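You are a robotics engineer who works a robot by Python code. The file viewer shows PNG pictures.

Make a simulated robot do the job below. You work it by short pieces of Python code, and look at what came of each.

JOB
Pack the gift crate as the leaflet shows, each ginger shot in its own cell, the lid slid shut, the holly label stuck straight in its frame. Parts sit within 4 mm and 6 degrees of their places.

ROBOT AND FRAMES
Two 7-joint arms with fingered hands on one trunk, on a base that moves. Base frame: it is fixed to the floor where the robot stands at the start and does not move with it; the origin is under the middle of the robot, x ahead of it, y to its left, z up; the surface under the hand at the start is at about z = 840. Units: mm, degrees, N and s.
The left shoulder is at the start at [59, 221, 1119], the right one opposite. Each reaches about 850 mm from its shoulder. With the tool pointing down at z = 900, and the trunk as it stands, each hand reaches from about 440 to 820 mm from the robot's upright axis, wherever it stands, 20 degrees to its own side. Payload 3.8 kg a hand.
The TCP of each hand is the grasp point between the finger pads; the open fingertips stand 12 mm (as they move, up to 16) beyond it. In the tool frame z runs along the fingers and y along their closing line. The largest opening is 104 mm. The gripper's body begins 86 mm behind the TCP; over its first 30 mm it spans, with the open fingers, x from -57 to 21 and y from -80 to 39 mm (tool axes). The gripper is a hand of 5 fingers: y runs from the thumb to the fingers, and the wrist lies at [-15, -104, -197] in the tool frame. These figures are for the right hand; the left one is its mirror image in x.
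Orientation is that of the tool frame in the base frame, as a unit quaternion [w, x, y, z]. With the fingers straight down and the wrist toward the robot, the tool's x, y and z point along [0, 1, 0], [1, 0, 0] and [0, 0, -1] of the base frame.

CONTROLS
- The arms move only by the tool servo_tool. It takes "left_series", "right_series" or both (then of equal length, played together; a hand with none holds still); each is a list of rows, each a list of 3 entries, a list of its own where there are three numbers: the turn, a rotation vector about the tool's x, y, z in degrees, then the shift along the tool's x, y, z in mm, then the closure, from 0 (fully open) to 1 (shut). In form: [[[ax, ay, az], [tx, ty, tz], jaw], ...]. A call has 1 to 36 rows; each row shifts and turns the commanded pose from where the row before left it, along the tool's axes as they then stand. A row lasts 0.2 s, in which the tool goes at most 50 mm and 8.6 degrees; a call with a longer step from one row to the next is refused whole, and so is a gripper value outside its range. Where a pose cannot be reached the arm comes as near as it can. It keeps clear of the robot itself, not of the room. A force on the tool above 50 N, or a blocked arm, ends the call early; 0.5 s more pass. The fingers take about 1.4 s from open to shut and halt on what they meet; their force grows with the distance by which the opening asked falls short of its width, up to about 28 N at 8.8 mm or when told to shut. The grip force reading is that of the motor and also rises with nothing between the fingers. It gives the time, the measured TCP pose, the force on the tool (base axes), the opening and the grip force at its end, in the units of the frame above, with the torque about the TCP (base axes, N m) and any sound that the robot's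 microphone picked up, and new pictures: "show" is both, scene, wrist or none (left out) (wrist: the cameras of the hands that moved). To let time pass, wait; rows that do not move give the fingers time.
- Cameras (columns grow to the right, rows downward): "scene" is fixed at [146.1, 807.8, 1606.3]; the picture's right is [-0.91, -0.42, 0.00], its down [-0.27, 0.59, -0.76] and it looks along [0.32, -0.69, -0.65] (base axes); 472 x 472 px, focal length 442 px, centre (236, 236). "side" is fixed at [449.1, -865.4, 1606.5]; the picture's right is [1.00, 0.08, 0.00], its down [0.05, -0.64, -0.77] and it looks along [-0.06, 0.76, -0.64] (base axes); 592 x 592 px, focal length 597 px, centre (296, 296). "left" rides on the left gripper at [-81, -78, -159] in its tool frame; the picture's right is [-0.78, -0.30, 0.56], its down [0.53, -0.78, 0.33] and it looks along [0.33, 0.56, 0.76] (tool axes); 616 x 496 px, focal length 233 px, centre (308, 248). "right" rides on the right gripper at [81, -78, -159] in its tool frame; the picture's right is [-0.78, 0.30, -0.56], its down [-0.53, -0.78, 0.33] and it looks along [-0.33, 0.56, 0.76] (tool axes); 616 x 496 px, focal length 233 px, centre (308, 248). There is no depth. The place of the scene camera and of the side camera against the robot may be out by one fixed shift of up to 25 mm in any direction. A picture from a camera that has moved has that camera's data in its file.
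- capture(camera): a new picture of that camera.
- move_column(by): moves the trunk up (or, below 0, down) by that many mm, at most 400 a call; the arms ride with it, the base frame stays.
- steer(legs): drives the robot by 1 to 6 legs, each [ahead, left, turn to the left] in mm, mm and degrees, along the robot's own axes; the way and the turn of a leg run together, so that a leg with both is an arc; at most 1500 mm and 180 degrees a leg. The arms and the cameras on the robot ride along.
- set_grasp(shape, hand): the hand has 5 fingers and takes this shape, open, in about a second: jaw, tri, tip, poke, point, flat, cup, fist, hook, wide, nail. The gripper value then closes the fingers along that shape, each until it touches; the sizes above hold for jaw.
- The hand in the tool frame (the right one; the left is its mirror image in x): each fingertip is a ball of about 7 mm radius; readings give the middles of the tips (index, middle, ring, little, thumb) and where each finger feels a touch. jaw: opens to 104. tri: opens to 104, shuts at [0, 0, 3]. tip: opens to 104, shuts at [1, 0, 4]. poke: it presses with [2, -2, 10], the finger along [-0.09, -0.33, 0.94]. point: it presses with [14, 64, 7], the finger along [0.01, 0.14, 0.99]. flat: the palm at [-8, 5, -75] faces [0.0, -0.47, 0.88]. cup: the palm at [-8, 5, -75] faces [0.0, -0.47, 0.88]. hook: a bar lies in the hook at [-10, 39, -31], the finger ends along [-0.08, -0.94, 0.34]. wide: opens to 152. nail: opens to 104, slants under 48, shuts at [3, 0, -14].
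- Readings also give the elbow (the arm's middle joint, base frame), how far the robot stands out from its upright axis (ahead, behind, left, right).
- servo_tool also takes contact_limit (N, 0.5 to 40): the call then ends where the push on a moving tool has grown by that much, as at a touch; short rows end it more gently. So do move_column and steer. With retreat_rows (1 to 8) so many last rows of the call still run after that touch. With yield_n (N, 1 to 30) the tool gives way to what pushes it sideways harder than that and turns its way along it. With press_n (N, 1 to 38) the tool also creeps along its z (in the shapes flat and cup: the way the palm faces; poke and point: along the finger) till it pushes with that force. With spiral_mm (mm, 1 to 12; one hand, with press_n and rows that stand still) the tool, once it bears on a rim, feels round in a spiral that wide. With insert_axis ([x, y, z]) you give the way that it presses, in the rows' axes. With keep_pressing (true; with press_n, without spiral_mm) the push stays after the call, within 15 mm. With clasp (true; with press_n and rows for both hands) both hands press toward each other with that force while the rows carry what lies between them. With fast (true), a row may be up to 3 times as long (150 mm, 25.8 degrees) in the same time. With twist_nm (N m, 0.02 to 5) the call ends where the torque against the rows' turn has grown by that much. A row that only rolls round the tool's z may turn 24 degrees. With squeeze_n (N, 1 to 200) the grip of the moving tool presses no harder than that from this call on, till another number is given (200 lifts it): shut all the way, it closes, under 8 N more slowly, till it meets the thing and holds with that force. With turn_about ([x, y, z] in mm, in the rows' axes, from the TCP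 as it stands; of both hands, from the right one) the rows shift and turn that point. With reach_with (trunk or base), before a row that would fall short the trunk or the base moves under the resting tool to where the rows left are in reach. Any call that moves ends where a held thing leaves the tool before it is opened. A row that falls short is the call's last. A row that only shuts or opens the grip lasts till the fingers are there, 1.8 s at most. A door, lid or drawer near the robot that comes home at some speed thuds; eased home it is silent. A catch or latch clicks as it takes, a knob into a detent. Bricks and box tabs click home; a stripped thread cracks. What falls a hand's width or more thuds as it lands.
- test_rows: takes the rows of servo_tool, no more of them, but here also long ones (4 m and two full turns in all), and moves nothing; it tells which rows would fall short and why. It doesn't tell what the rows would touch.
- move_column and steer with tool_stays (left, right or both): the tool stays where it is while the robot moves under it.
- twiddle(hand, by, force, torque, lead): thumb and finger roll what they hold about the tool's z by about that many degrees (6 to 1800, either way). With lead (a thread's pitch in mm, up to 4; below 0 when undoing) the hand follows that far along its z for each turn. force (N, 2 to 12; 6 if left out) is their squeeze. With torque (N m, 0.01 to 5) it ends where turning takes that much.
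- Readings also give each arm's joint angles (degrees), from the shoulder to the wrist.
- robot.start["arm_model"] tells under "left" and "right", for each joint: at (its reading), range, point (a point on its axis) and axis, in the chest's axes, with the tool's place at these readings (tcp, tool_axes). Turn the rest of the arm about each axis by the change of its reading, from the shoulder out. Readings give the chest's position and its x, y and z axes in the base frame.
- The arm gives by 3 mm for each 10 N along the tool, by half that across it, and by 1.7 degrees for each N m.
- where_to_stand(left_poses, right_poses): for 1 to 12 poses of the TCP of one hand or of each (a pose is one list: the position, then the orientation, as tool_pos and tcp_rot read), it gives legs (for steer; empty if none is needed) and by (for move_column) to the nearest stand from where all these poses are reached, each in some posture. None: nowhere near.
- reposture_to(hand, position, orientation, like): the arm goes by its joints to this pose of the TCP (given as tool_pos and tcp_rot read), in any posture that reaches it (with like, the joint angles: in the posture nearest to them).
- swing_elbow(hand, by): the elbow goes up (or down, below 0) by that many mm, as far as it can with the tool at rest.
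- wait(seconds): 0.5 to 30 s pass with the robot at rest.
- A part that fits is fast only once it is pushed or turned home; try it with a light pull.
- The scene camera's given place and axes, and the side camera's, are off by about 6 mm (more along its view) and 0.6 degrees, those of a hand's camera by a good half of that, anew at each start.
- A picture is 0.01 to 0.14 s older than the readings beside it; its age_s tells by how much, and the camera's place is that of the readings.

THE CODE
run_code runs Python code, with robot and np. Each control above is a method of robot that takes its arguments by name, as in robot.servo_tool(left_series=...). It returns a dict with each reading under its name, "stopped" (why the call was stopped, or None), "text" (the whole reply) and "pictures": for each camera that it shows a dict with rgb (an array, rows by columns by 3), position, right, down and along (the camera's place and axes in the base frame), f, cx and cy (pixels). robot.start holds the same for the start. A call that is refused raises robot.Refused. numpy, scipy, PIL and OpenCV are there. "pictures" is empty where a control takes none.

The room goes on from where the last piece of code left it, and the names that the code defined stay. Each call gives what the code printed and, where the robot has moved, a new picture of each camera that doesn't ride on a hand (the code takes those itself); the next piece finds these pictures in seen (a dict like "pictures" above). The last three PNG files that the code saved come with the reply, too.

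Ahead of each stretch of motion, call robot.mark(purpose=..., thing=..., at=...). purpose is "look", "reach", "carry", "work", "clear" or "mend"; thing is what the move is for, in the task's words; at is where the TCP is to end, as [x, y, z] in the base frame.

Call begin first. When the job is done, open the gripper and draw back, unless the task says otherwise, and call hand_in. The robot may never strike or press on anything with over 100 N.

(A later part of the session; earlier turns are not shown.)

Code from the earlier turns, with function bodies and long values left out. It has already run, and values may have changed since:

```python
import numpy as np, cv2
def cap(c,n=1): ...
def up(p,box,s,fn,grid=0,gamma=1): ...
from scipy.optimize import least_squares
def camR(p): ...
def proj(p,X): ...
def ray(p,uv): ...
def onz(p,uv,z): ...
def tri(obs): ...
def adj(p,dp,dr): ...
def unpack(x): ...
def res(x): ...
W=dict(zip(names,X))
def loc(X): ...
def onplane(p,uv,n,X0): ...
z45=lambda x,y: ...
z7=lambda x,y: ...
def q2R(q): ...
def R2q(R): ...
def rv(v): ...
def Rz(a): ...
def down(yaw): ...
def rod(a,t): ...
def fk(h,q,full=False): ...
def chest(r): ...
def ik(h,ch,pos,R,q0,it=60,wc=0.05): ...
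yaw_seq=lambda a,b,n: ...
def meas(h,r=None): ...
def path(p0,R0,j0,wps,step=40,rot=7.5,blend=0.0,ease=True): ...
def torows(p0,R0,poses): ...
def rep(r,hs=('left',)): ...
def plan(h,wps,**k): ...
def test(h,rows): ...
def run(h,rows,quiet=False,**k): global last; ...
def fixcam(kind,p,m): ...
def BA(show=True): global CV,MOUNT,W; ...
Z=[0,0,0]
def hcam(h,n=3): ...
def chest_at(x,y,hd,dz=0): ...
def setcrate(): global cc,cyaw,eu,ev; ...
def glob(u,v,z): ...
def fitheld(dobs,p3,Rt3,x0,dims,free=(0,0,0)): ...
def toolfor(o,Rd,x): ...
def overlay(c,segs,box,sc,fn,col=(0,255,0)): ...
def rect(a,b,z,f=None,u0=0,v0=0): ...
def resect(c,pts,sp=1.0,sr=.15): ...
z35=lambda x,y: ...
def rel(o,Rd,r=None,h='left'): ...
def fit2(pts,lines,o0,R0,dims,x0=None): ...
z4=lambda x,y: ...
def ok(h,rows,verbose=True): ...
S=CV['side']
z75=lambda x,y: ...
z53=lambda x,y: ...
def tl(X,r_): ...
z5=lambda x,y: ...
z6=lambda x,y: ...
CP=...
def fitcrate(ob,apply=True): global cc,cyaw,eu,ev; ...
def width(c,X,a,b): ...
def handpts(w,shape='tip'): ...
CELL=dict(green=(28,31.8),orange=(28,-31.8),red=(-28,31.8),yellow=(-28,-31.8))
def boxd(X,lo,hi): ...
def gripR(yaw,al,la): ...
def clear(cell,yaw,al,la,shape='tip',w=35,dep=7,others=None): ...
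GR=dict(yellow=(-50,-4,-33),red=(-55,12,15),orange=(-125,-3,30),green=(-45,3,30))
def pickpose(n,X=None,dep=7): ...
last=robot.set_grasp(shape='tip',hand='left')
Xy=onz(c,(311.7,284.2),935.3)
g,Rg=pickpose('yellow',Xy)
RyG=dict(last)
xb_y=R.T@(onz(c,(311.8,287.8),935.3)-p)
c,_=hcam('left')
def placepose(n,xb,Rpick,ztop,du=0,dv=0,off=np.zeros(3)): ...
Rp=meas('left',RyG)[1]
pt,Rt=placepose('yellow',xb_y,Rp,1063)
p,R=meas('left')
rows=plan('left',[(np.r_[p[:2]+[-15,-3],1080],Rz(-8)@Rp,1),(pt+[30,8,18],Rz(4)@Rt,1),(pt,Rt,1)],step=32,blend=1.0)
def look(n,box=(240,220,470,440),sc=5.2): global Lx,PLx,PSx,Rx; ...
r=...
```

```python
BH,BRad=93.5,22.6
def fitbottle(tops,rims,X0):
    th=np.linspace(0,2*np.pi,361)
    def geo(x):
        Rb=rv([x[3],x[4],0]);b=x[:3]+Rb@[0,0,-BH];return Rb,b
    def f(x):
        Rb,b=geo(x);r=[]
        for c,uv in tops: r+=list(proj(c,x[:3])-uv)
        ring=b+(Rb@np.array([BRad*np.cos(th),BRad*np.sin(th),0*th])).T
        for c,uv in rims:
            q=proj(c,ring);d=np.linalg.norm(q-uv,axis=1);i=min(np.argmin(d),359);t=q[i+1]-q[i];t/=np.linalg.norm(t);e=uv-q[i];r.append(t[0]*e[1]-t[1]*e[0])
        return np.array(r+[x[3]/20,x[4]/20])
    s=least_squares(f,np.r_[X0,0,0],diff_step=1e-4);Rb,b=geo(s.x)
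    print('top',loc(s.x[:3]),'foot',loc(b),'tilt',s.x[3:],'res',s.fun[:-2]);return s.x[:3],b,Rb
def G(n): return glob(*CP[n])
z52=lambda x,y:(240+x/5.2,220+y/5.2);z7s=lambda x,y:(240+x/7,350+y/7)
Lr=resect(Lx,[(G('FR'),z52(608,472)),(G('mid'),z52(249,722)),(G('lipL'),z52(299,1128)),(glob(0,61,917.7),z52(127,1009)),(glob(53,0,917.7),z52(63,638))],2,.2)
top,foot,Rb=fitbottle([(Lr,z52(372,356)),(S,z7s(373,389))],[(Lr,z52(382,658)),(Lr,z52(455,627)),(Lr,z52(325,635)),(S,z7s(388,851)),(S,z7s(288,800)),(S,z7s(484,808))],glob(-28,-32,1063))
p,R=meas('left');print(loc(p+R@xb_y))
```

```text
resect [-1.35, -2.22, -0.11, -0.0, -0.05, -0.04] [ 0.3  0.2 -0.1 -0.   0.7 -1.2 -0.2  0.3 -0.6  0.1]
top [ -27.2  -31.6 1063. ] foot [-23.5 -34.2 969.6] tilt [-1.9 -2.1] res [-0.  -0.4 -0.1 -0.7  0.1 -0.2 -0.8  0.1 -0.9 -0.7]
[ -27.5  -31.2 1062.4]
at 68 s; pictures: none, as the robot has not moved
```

```python
def lower(n,top,Rb,du=0,dv=0,zend=937,lim=3.5):
    p,R=meas('left');u,v=CELL[n]
    Rt=Rb.T@R;xb=R.T@(top-p)
    p1=glob(u+du,v+dv,top[2]-4)-Rt@xb;p2=glob(u+du,v+dv,zend)-Rt@xb
    rows=plan('left',[(p1,Rt,1),(p2,Rt,1)],step=5,rot=1.5,ease=False)
    r=run('left',rows,contact_limit=lim);p,R=meas('left');print('cap top now',loc(p+R@xb),r['left_touch']);return xb
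xb=lower('yellow',top,Rb)
look('yellow',(220,180,480,440),4.6)
```

```text
t 73.8 stopped stopped in row 27 (left hand): the force on the tool changed by as much as was asked; the commanded pose now lies on the row's line, as far along as the tool got {}
left [ 422.3 -423.8  940.8] yaw -57.4 z [-46.4 -31.  -83. ] F [-0.8, -0.4, -0.1] M [-0.01, -0.01, -0.03] w 26.8 g 8.2 q [ 68.  28. -70.  84.  81. -47.  27.] el [380.6, 47.3, 1087.4]
cap top now [-28.3 -31.6 943.7] [[0.3, 13.9, 3.1], None, None, None, [1.1, -15.1, 2.7]]
at 74 s; pictures: scene, side, a.png, b.png
```

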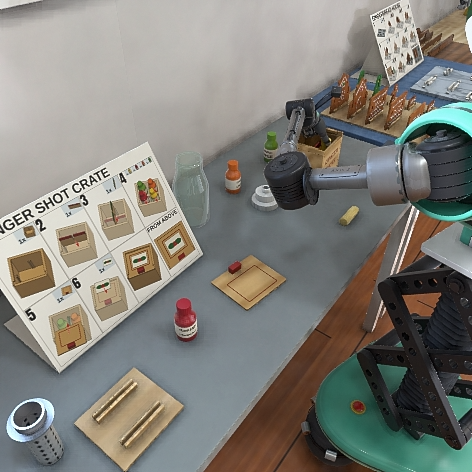

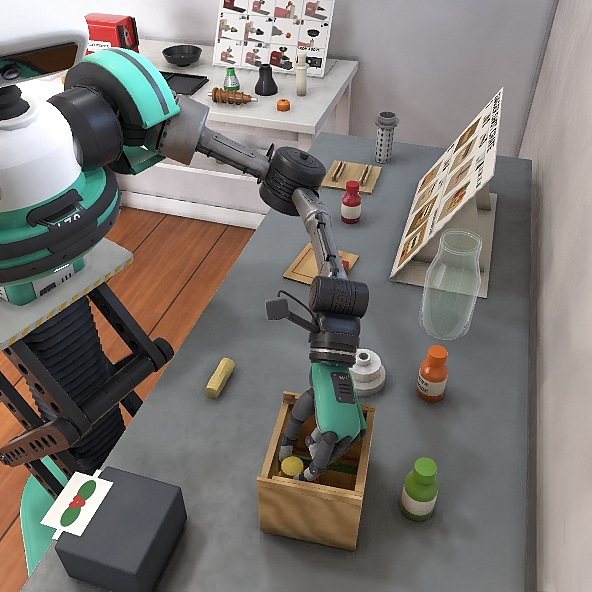

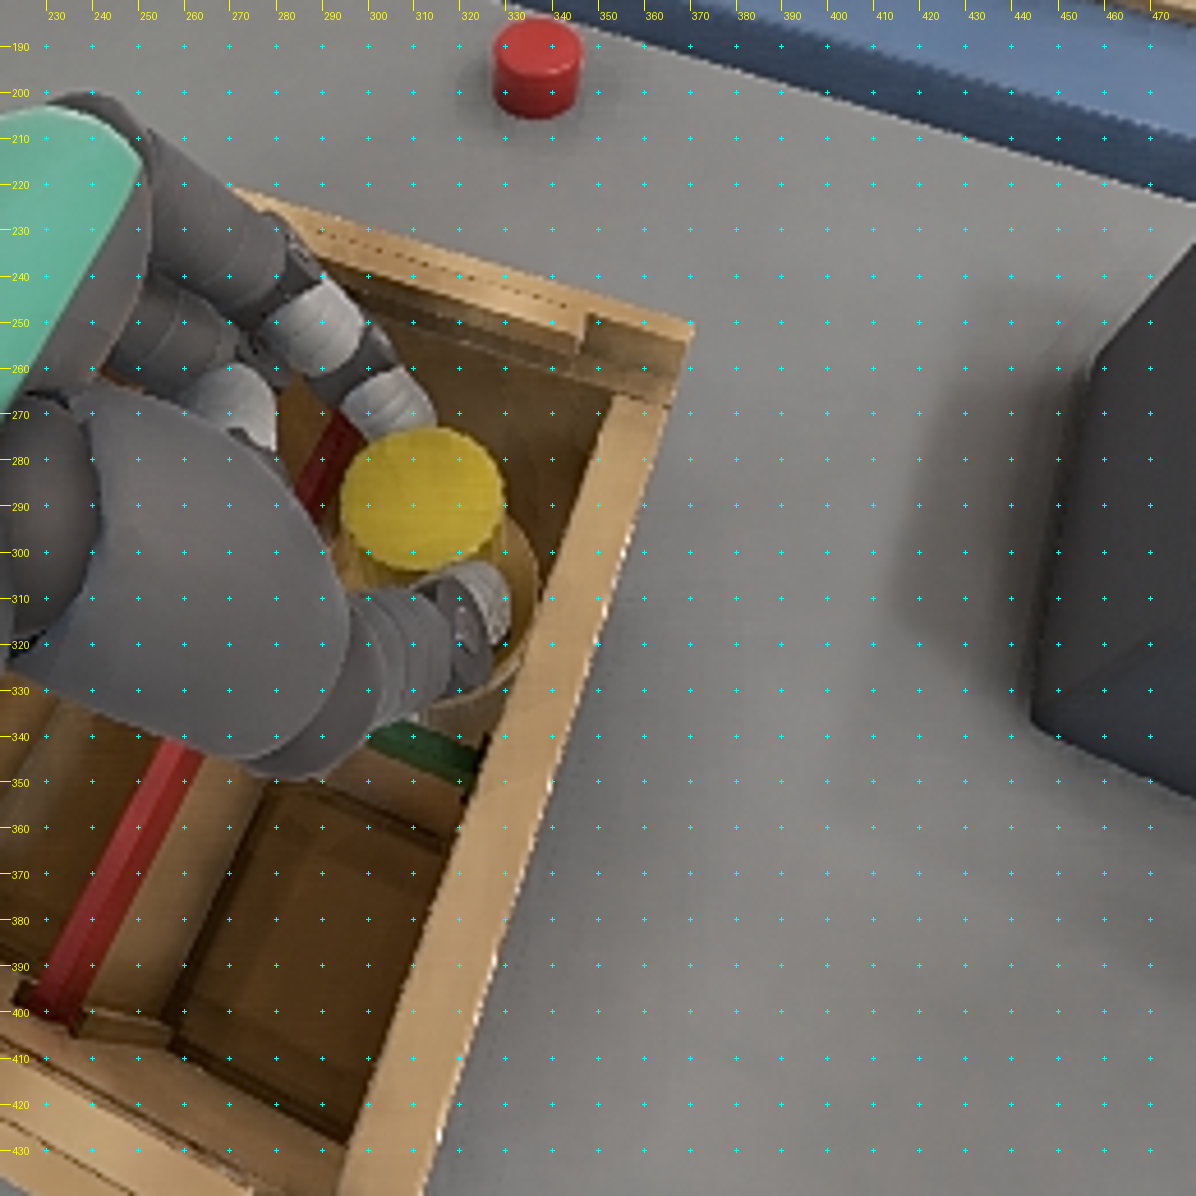

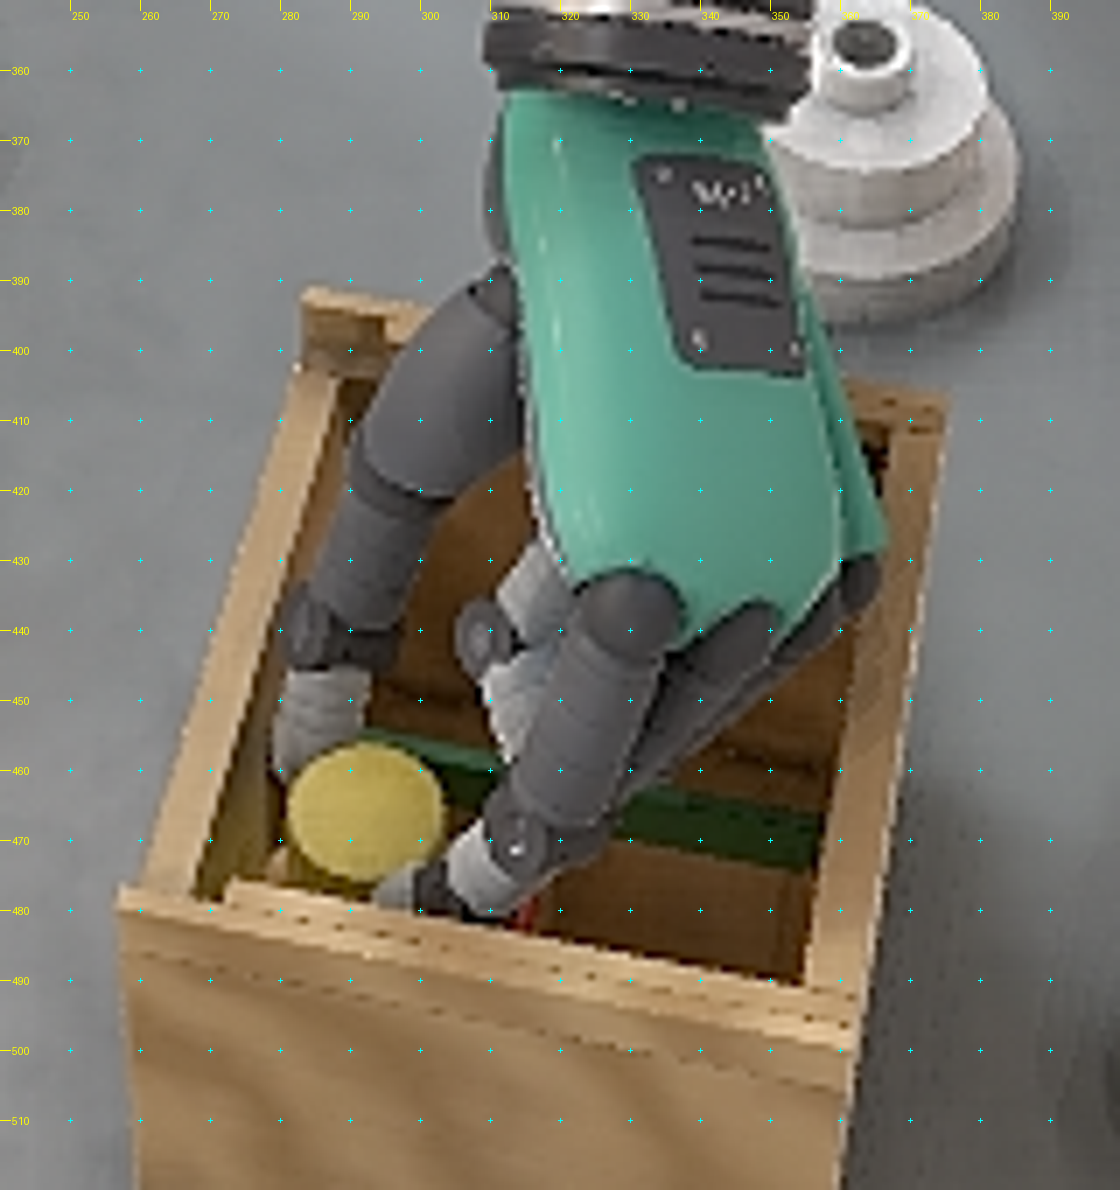

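```python
z46=lambda x,y:(220+x/4.6,180+y/4.6)
Lr=resect(Lx,[(G('FR'),z46(694,323)),(glob(0,61,917.7),z46(45,1010)),(G('lipR'),z46(581,334))],2,.2)
print(loc(tri([(Lr,z46(422,498)),(S,z7s(366,811))])))
def release(n,j=.68,h=55):
    p,R=meas('left');robot.mark(purpose='clear',thing=n+' ginger shot',at=(p+[0,0,h]).tolist())
    rows=[[Z,Z,j]]+torows(p,R,path(p,R,j,[(p+[0,0,h],R,j)],step=22))
    return run('left',rows)
r=release('yellow')
g,Rg=pickpose('red',dep=7.5)
robot.mark(purpose='reach',thing='red ginger shot',at=g.tolist())
rows=plan('left',[([470,-300,1030],gripR(-50,0,-18),.6),([545,-20,1020],gripR(-35,5,0),.52),([535,220,1000],Rg,.52),(g+[5,-15,60],Rg,.52),(g+[0,0,30],Rg,.52)],blend=1.2,step=45)
if ok('left',rows):
    r=run('left',rows);print(r['left_fingertips'])
    c,_=hcam('left');up(c,(240,210,400,380),7,'a.png',10);print(proj(c,W['red']))
    up(cap('side',3),(240,350,400,520),7,'b.png',10,gamma=.8)
```

```text
resect [-1.14, -0.85, -0.12, 0.04, 0.08, 0.08] [ 0.7 -0.  -0.1 -0.2 -0.3  0.2]
[-28.4 -31.3 943.2]
t 75.9 stopped None {}
left [ 423.3 -424.3  995.4] yaw -57.4 z [-46.4 -31.  -83. ] F [0.7, -0.7, 0.4] M [0.01, 0.02, 0.0] w 35.5 g 0.1 q [ 73.  29. -67.  86.  82. -52.  31.] el [387.8, 47.4, 1106.4]
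19 every row is in reach
t 80.3 stopped None {}
left [485.7 322.9 958.7] yaw -19.8 z [ -9.7  30.9 -94.6] F [0.0, 0.1, 1.0] M [0.0, -0.01, -0.02] w 48.1 g 0.0 q [ 73. 128. -85. 113.  85. -47.  -6.] el [98.1, 355.0, 1257.9]
[[-0.8, 31.6, 4.4], [7.7, -4.4, -46.5], [24.6, -6.9, -55.9], [35.7, -8.1, -62.2], [1.0, -32.7, 3.0]]
[327.  284.7]
at 80 s; pictures: scene, side, a.png, b.png
```

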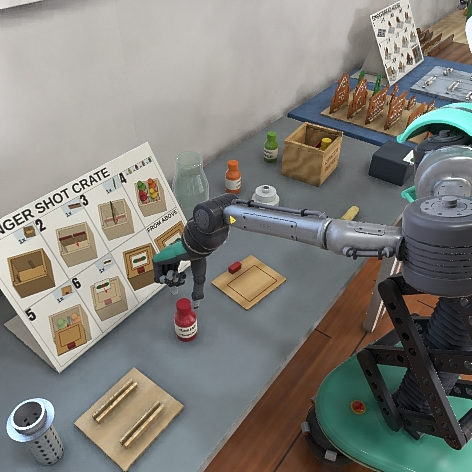

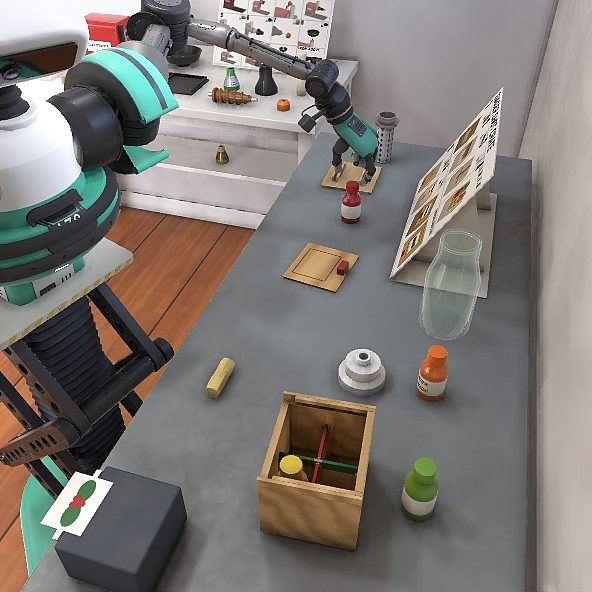

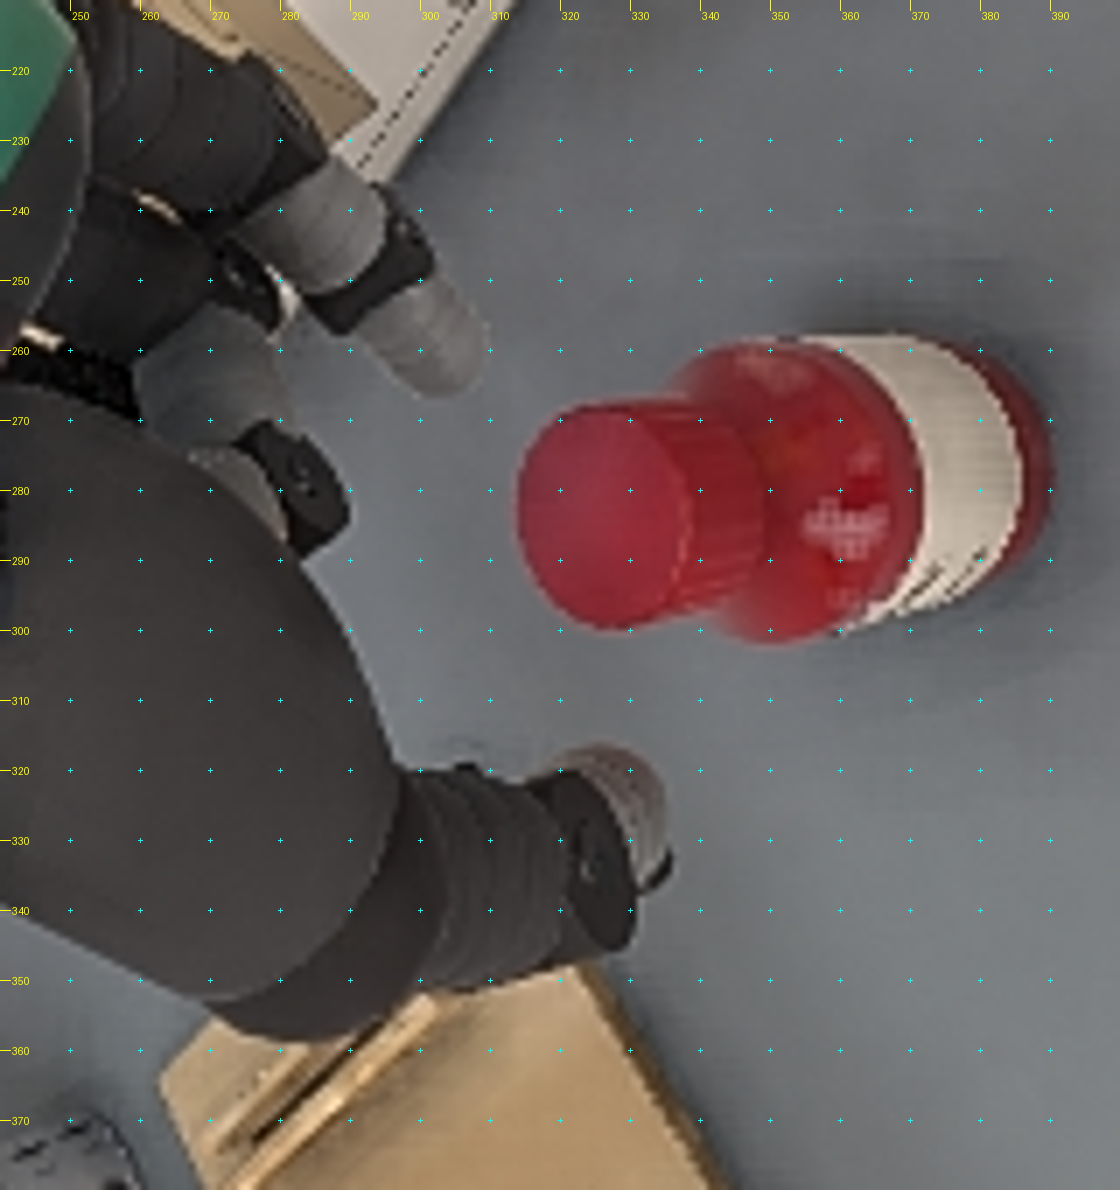

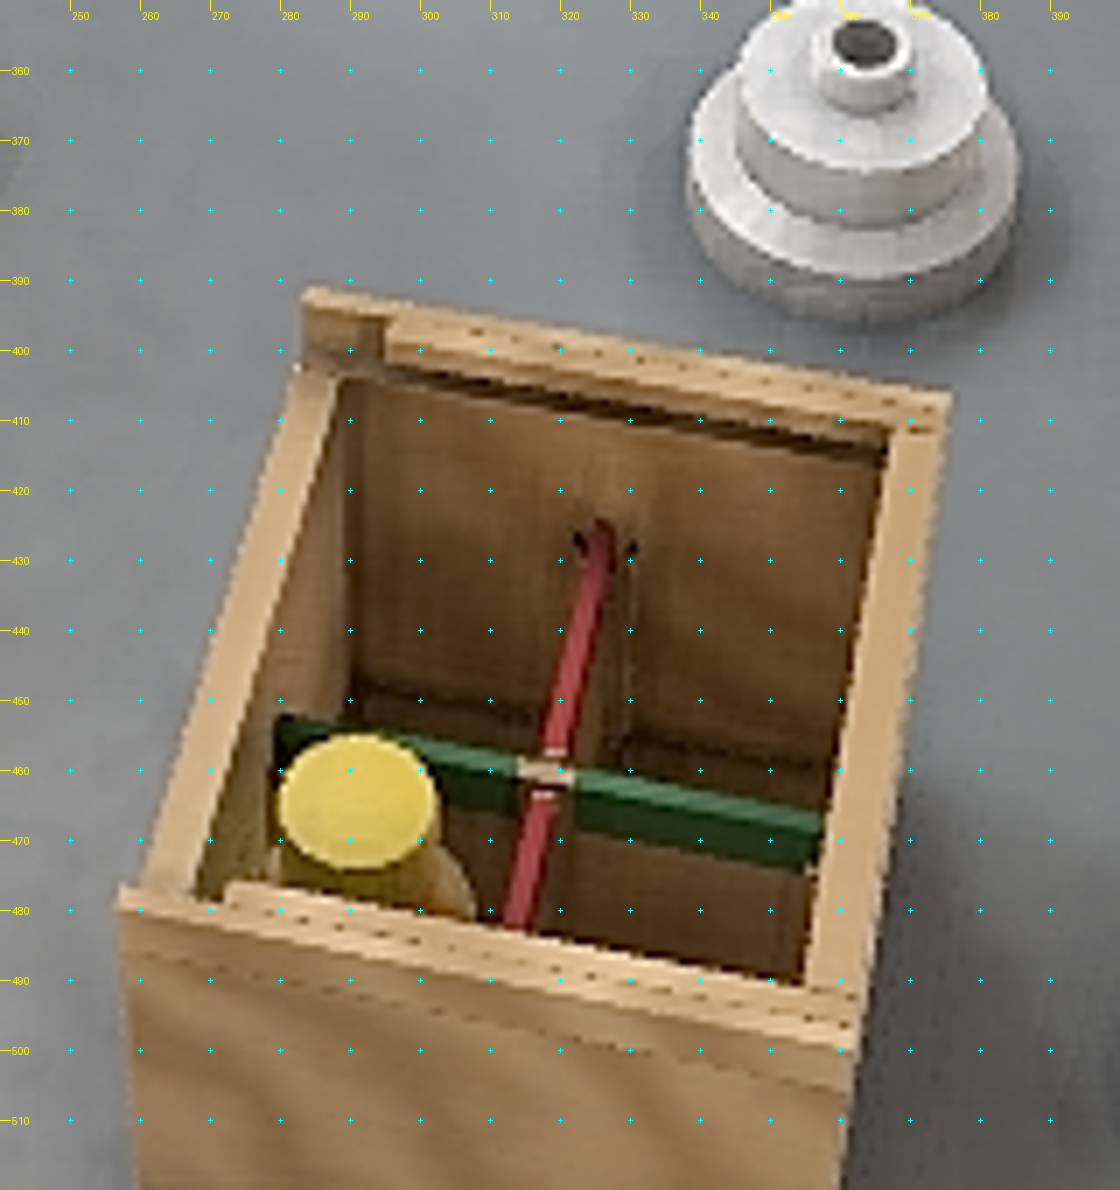

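```python
print('yellow',loc(onz(S,z7s(358,801),943)),'before',loc(onz(S,z7s(366,811),943)),'mid',loc(onz(S,z7s(546,772),917.7)))
Xr=onz(c,(326.3,283.6),935.3);print(Xr)
MID=np.array([0,-.8,3.3])
g,Rg=pickpose('red',Xr,dep=7.5)
r=run('left',plan('left',[(g,Rg,.56)],step=12));p,R=meas('left');print(g,p-g)
c,_=hcam('left');up(c,(260,220,380,360),8,'a.png',10)
T=np.array(r['left_fingertips']);print(T[[0,4]],proj(c,Xr),(p+T[[0,4]]@R.T))
up(cap('scene',3),(150,270,220,350),12,'b.png',10)
```

```text
yellow [-30.5 -29.5 943. ] before [-28.6 -31.3 943. ] mid [ -0.7   1.2 917.7]
[488.9 322.5 935.3]
t 81.5 stopped None {}
left [491.7 320.2 931.5] yaw -20.4 z [ -9.7  30.9 -94.6] F [0.0, 0.3, -0.4] M [0.01, 0.0, -0.01] w 46.8 g 0.0 q [ 74. 125. -90. 112.  82. -44.  -5.] el [111.9, 354.4, 1252.4]
[489.9 321.2 930.8] [ 1.8 -1.   0.7]
[[ -0.1  30.4   4. ]
 [  0.4 -31.5   3.9]] [309.2 293.6] [[519.2 311.  921.5]
 [462.6 332.5 934.4]]
at 82 s; pictures: scene, side, a.png, b.png
```

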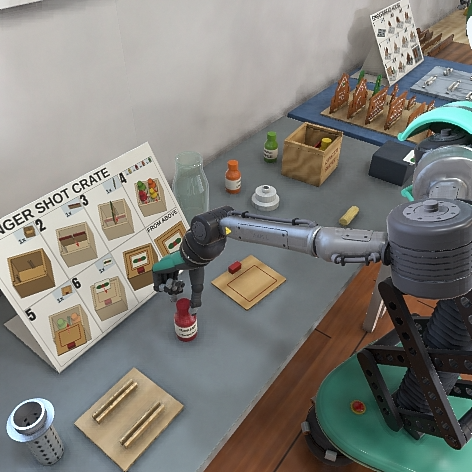

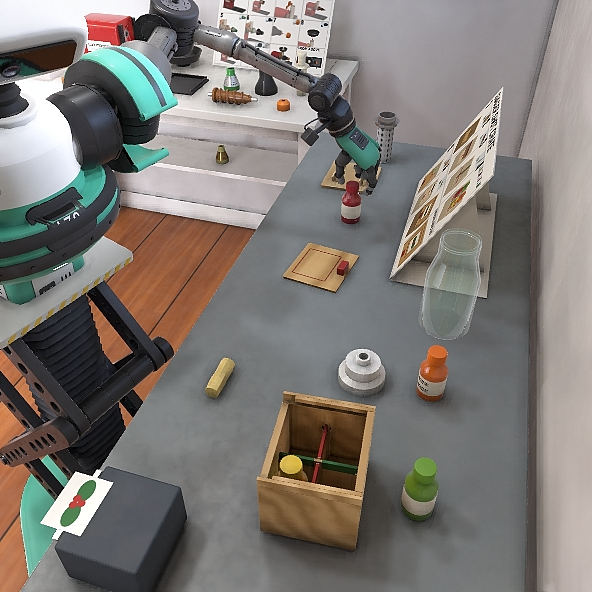

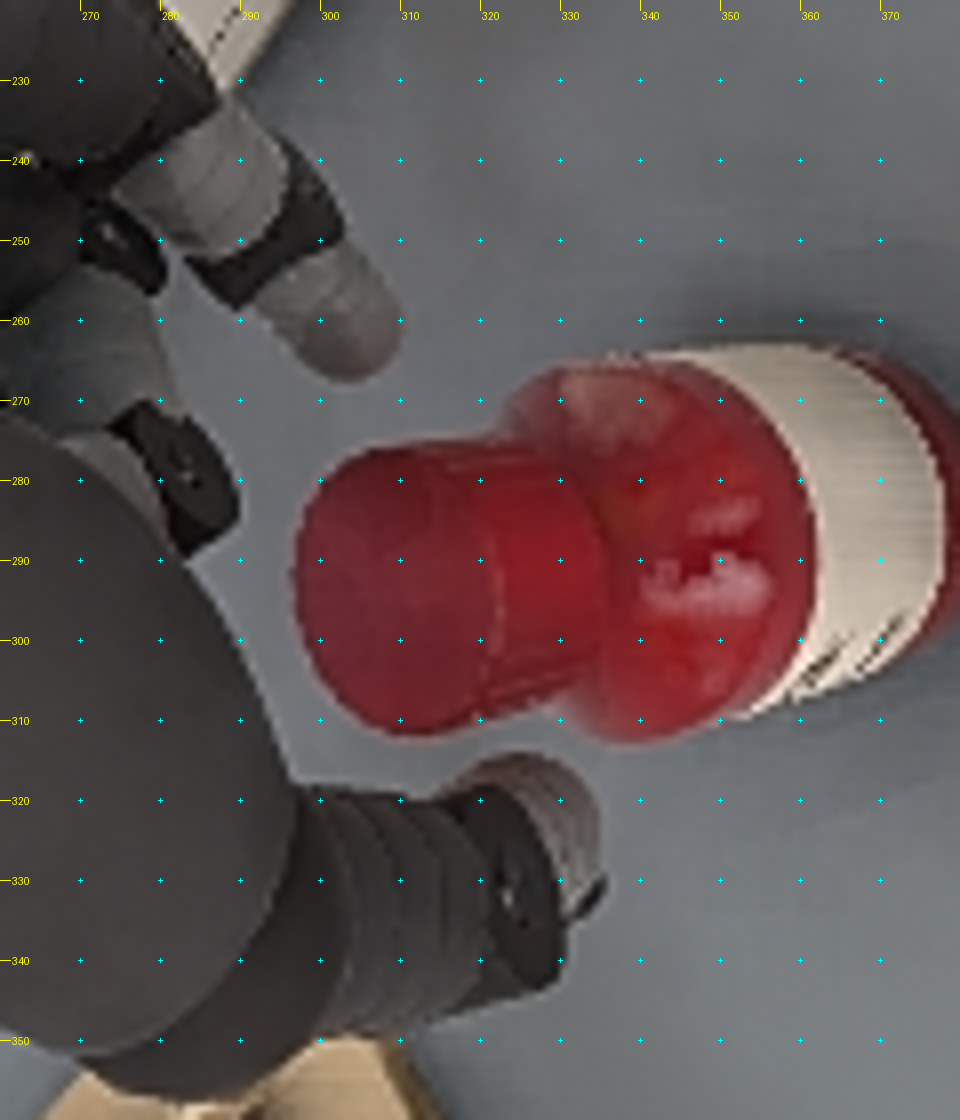

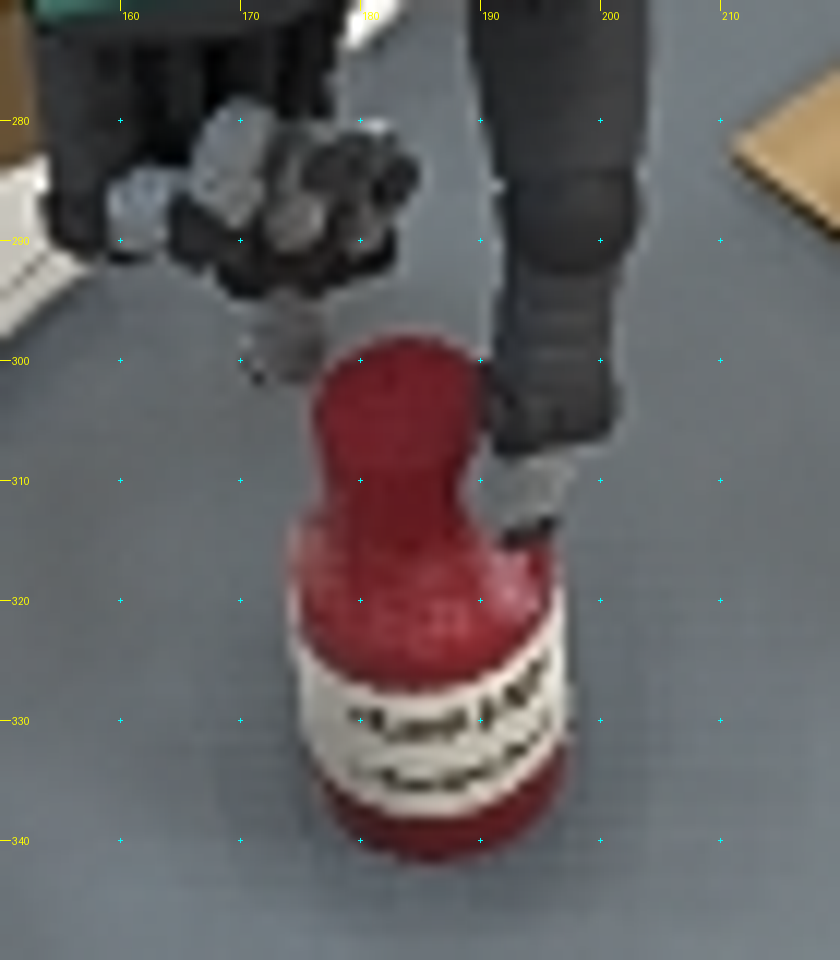

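```python
Xr=onz(c,(309.7,293.7),935.3);print(Xr)
g,Rg=pickpose('red',Xr,dep=8.2);p,R=meas('left');print(g-p)
r=run('left',torows(p,R,[(g,R,.62)])+[[Z,Z,1.0],[Z,Z,1.0]],squeeze_n=8);print(r['left_touch'],r['left_fingertips'])
RrG=dict(last);cG,_=hcam('left');up(cG,(260,220,400,360),7,'a.png',10)
if r['left_touch'][0] and r['left_touch'][4] and r['left_width']>22:
    robot.mark(purpose='carry',thing='red ginger shot',at=glob(*CELL['red'],938).tolist())
    p,R=meas('left')
    r=run('left',plan('left',[(p+[0,0,25],R,1)],step=12));print(r['left_touch'],r['left_fingertips'])
    c,_=hcam('left');up(c,(260,220,400,360),7,'b.png',10)
```

```text
[488.4 322.2 935.3]
[-2.2  0.7 -1.4]
t 83.4 stopped None {}
left [490.2 322.3 928.2] yaw -20.4 z [ -9.7  30.9 -94.6] F [-0.5, -0.2, 0.3] M [-0.01, -0.04, -0.04] w 26.1 g 7.8 q [ 74. 126. -90. 112.  82. -43.  -5.] el [113.2, 360.4, 1252.0]
[[-2.3, 15.4, 4.6], None, None, None, [-0.2, -14.9, 2.5]] [[-0.1, 20.6, 4.1], [8.5, -3.8, -50.7], [25.2, -6.8, -58.7], [37.0, -8.2, -65.2], [0.1, -20.6, 2.9]]
t 84.7 stopped None {}
left [489.9 322.9 953.6] yaw -20.3 z [-10.   31.3 -94.4] F [0.2, 0.0, -0.9] M [-0.03, 0.01, 0.03] w 25.8 g 8.5 q [ 74. 127. -86. 112.  85. -47.  -7.] el [107.4, 355.2, 1257.0]
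[[-0.1, 15.4, 4.0], None, None, None, [1.4, -13.8, 2.4]] [[-0.1, 20.6, 4.1], [7.4, -1.8, -57.5], [24.8, -3.8, -65.8], [36.8, -6.2, -69.9], [0.1, -20.6, 2.9]]
at 85 s; pictures: scene, side, a.png, b.png
```

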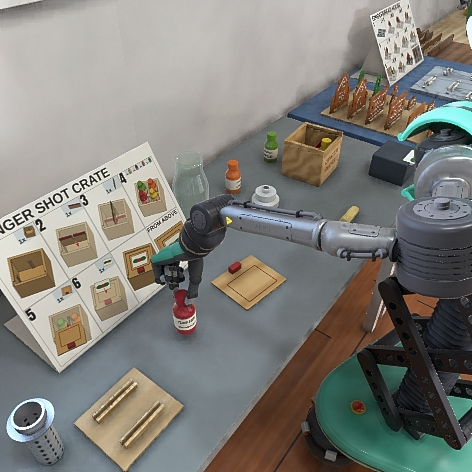

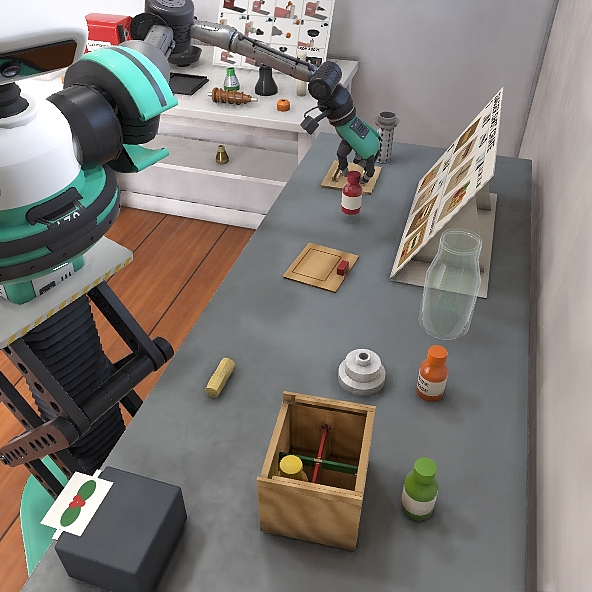

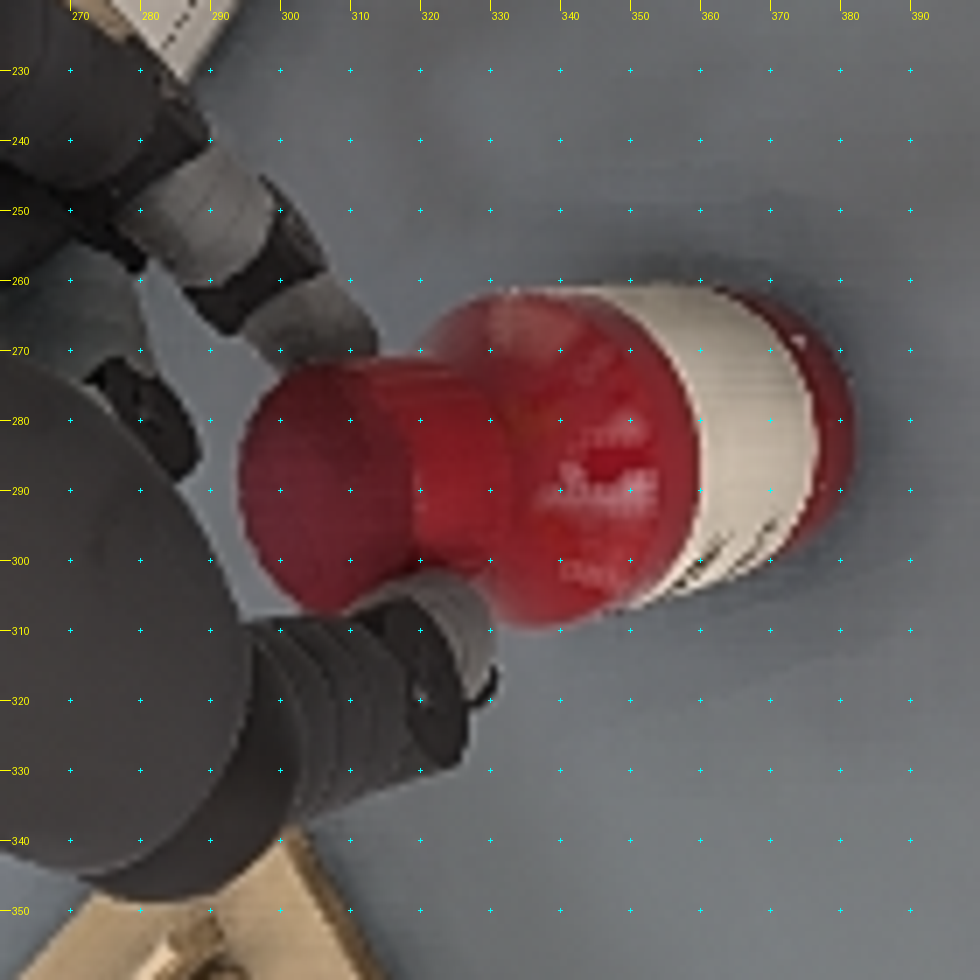

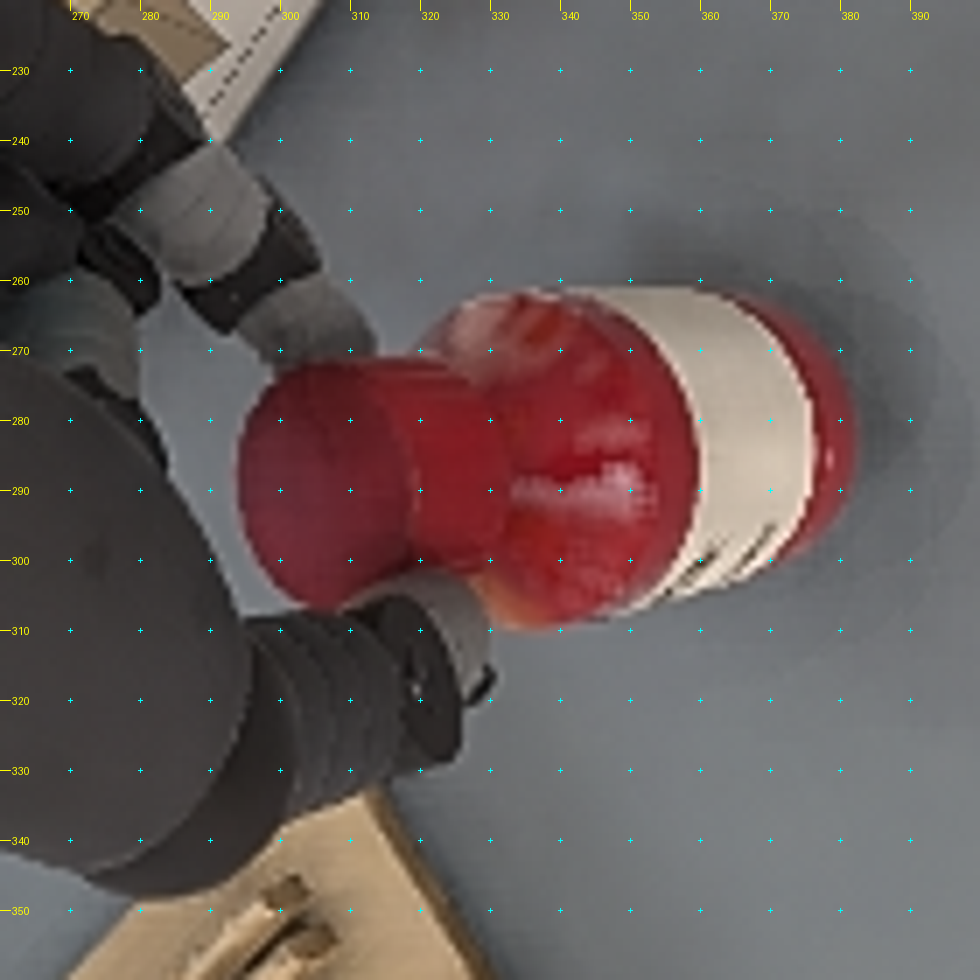

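```python
pg,Rp=meas('left',RrG);xb_r=Rp.T@(onz(cG,(306.4,289.7),935.3)-pg);print(xb_r)
pt,Rt=placepose('red',xb_r,Rp,1063);p,R=meas('left')
rows=plan('left',[([520,250,1010],Rz(-2)@Rp,1),([540,40,1040],Rz(-15)@Rp,1),([500,-180,1065],Rz(-32)@Rp,1),(pt+[8,35,10],Rz(2)@Rt,1),(pt,Rt,1)],step=36,blend=1.2)
if ok('left',rows):
    r=run('left',rows);print(pt,r['left_touch']);look('red',(240,200,470,420))
```

```text
[ 2.1 -0.5 -6.8]
22 every row is in reach
t 89.6 stopped None {}
left [ 430.1 -362.7 1057.7] yaw -62.0 z [ 13.   29.4 -94.7] F [0.3, -0.6, -1.7] M [0.01, 0.0, 0.02] w 23.5 g 7.9 q [ 88.  19. -70.  92.  59. -93.  26.] el [391.9, -7.5, 1173.3]
[ 429.1 -360.7 1055.9] [[-1.2, 15.0, 4.9], None, None, None, [1.2, -13.8, 1.4]]
at 90 s; pictures: scene, side, a.png, b.png
```

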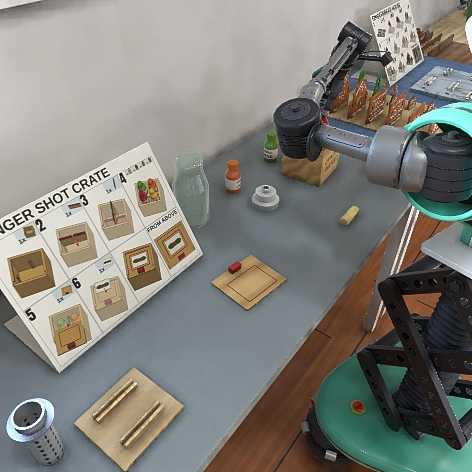

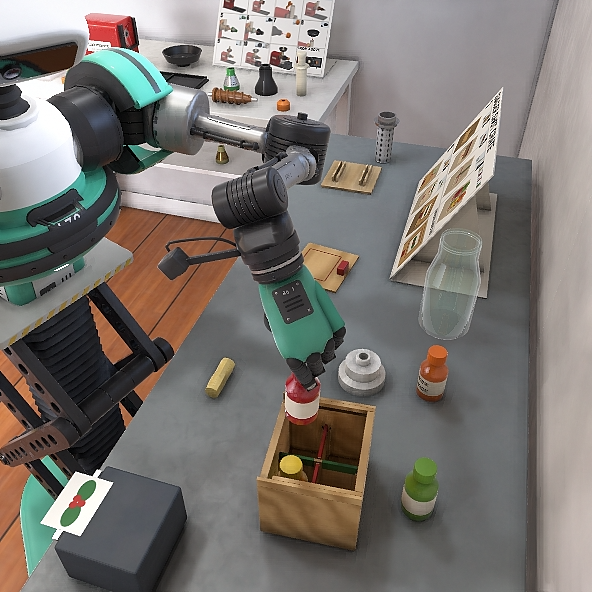

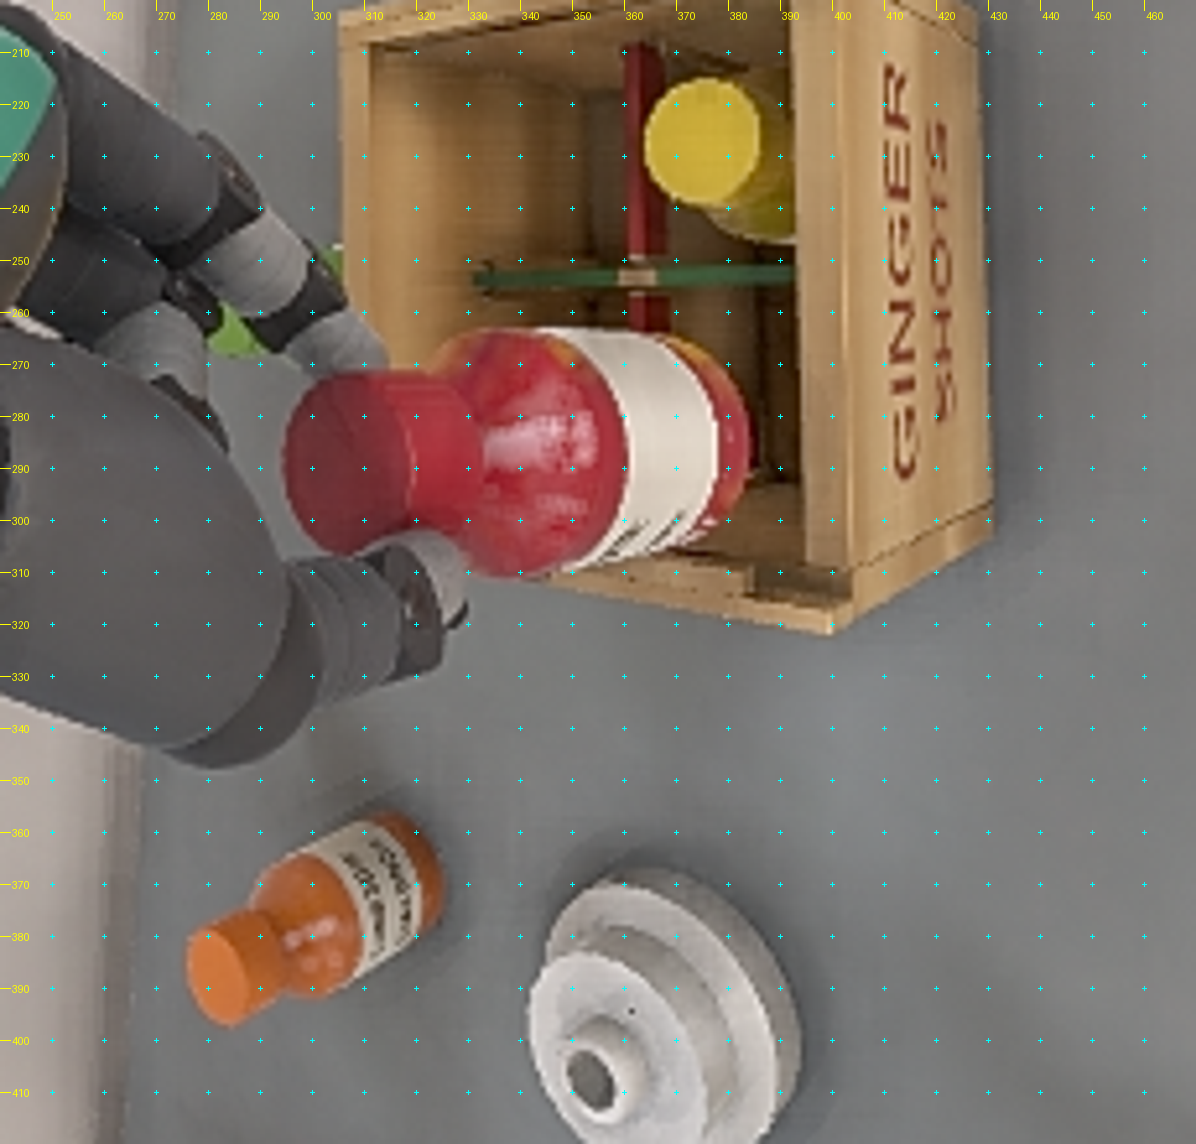

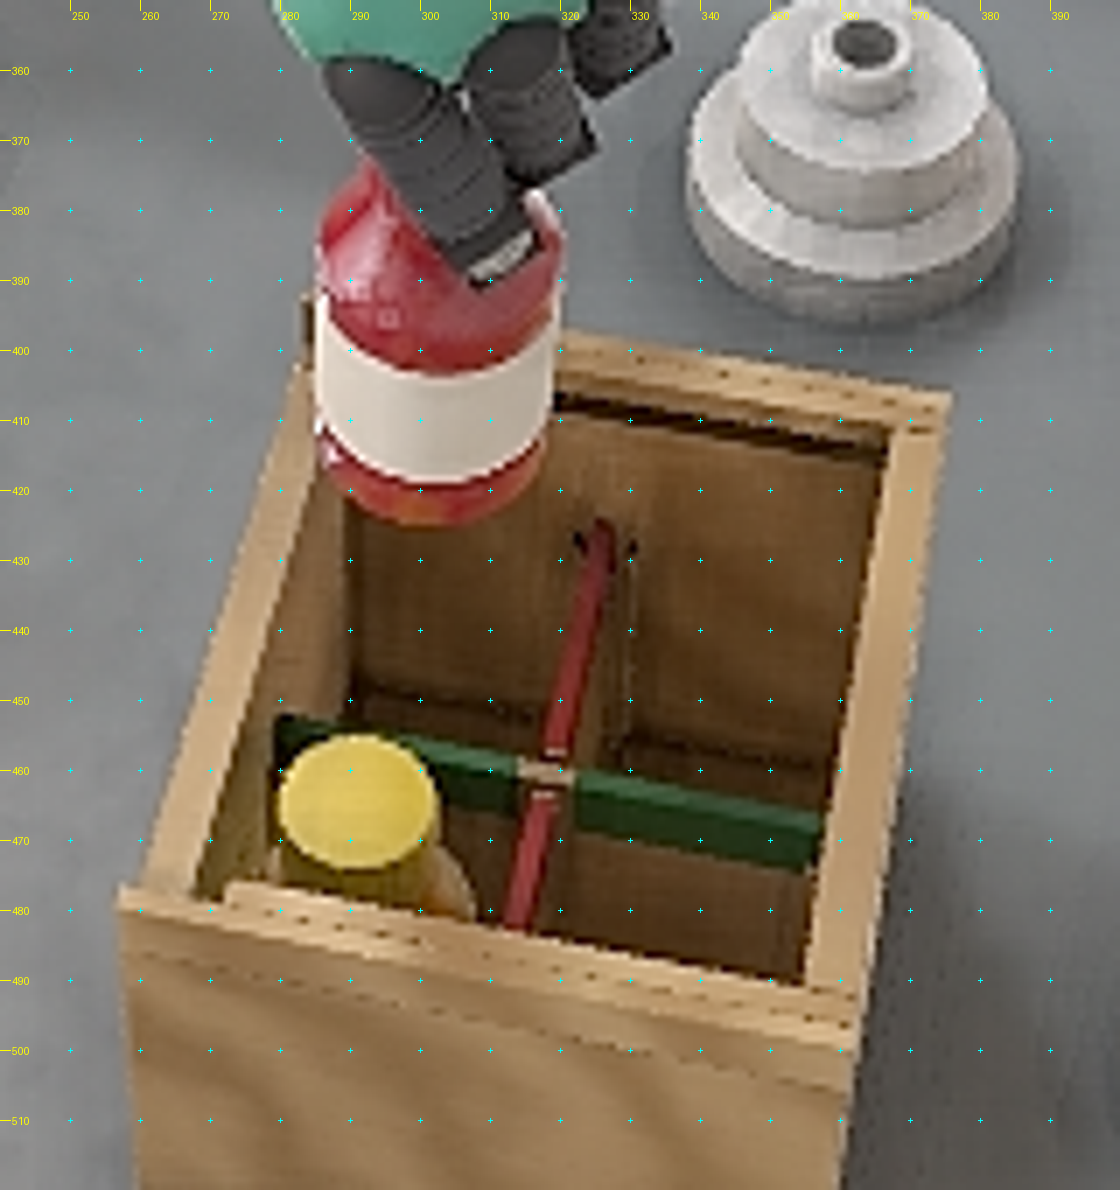

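```python
def fitbottle(tops,rims,X0,sils=(),prior=None):
    th=np.linspace(0,2*np.pi,721)
    def geo(x):
        Rb=rv([x[3],x[4],0]);b=x[:3]+Rb@[0,0,-BH];return Rb,b
    def f(x):
        Rb,b=geo(x);r=[]
        for c,uv in tops: r+=list(proj(c,x[:3])-uv)
        ring=b+(Rb@np.array([BRad*np.cos(th),BRad*np.sin(th),0*th])).T
        for c,uv in rims:
            q=proj(c,ring);d=np.linalg.norm(q-uv,axis=1);i=min(np.argmin(d),719);t=q[i+1]-q[i];t/=np.linalg.norm(t);e=uv-q[i];r.append(t[0]*e[1]-t[1]*e[0])
        for c,uv in sils:
            n=np.cross(ray(c,uv),Rb[:,2]);n/=np.linalg.norm(n);r.append(abs((b-c['position'])@n)-x[5])
        return np.array(r+[x[3]/20,x[4]/20,(x[5]-23)/1]+([] if prior is None else list((x[:3]-prior)/3)))
    s=least_squares(f,np.r_[X0,0,0,23],diff_step=1e-4);Rb,b=geo(s.x)
    print('top',loc(s.x[:3]),'foot',loc(b),'tilt,r',s.x[3:],'res',s.fun);return s.x[:3],b,Rb
z52=lambda x,y:(240+x/5.2,200+y/5.2)
Lr=resect(Lx,[(G('FL'),z52(832,634)),(G('mid'),z52(637,276)),(G('FLb'),z52(995,534)),(G('BRi'),z52(369,42)),(G('BR'),z52(338,12)),(glob(53,0,917.7),z52(474,281)),(G('lipL'),z52(743,583))],2,.2)
print('yellow',loc(tri([(Lr,z52(702,141)),(S,z7s(358,801))])),'mid',loc(tri([(Lr,z52(637,276)),(S,z7s(546,772))])))
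p,R=meas('left')
top,foot,Rb=fitbottle([(Lr,z52(349,464))],[(Lr,z52(752,445)),(Lr,z52(727,368)),(Lr,z52(730,515)),(S,z7s(428,528)),(S,z7s(345,492)),(S,z7s(521,487))],p+R@xb_r,
 [(Lr,z52(600,329)),(Lr,z52(610,563)),(S,z7s(316,320)),(S,z7s(316,410)),(S,z7s(560,300)),(S,z7s(552,410))],prior=p+R@xb_r+Lr['position']-Lx['position'])
print(loc(p+R@xb_r),last['left_fingertips'])
```

```text
resect [-0.87, -2.38, -0.49, -0.05, 0.02, -0.26] [ 0.4 -0.1  0.2 -0.1  0.2  0.5 -0.3  0.6 -0.1  0.4 -0.4 -0.4 -0.1 -2.7]
yellow [-30.5 -29.9 943.5] mid [ -0.6   0.2 919.2]
top [ -28.6   29.9 1064.3] foot [-30.2  35.4 970.9] tilt,r [ 3.5  0.6 22.5] res [-0.4 -0.2 -0.1  0.6 -0.2 -0.  -0.4 -1.   0.2 -0.  -0.5 -0.3  0.2 -0.1  0.2  0.  -0.5 -0.3  0.9 -0. ]
[ -26.7   29.9 1064.8] [[-0.1, 20.6, 4.1], [7.4, -1.8, -57.5], [24.8, -3.8, -65.8], [37.5, -4.7, -69.9], [1.1, -19.7, 3.6]]
at 90 s; pictures: none, as the robot has not moved
```

```python
xb=lower('red',top,Rb,du=0.3,dv=-.5,zend=938.5)
look('red',(220,150,480,410),4.6)
```

```text
t 95.7 stopped stopped in row 27 (left hand): the force on the tool changed by as much as was asked; the commanded pose now lies on the row's line, as far along as the tool got {}
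left [ 431.6 -359.8  937.3] yaw -62.2 z [ 14.1  23.9 -96.1] F [0.1, -0.7, -0.7] M [0.04, 0.01, 0.0] w 27.8 g 8.4 q [ 76.  24. -77.  96.  47. -80.  31.] el [383.6, 17.5, 1116.2]
cap top now [-27.6  33.3 943.9] [[-0.1, 13.1, 3.9], None, None, None, [-0.2, -14.6, 2.3]]
at 96 s; pictures: scene, side, a.png, b.png
```

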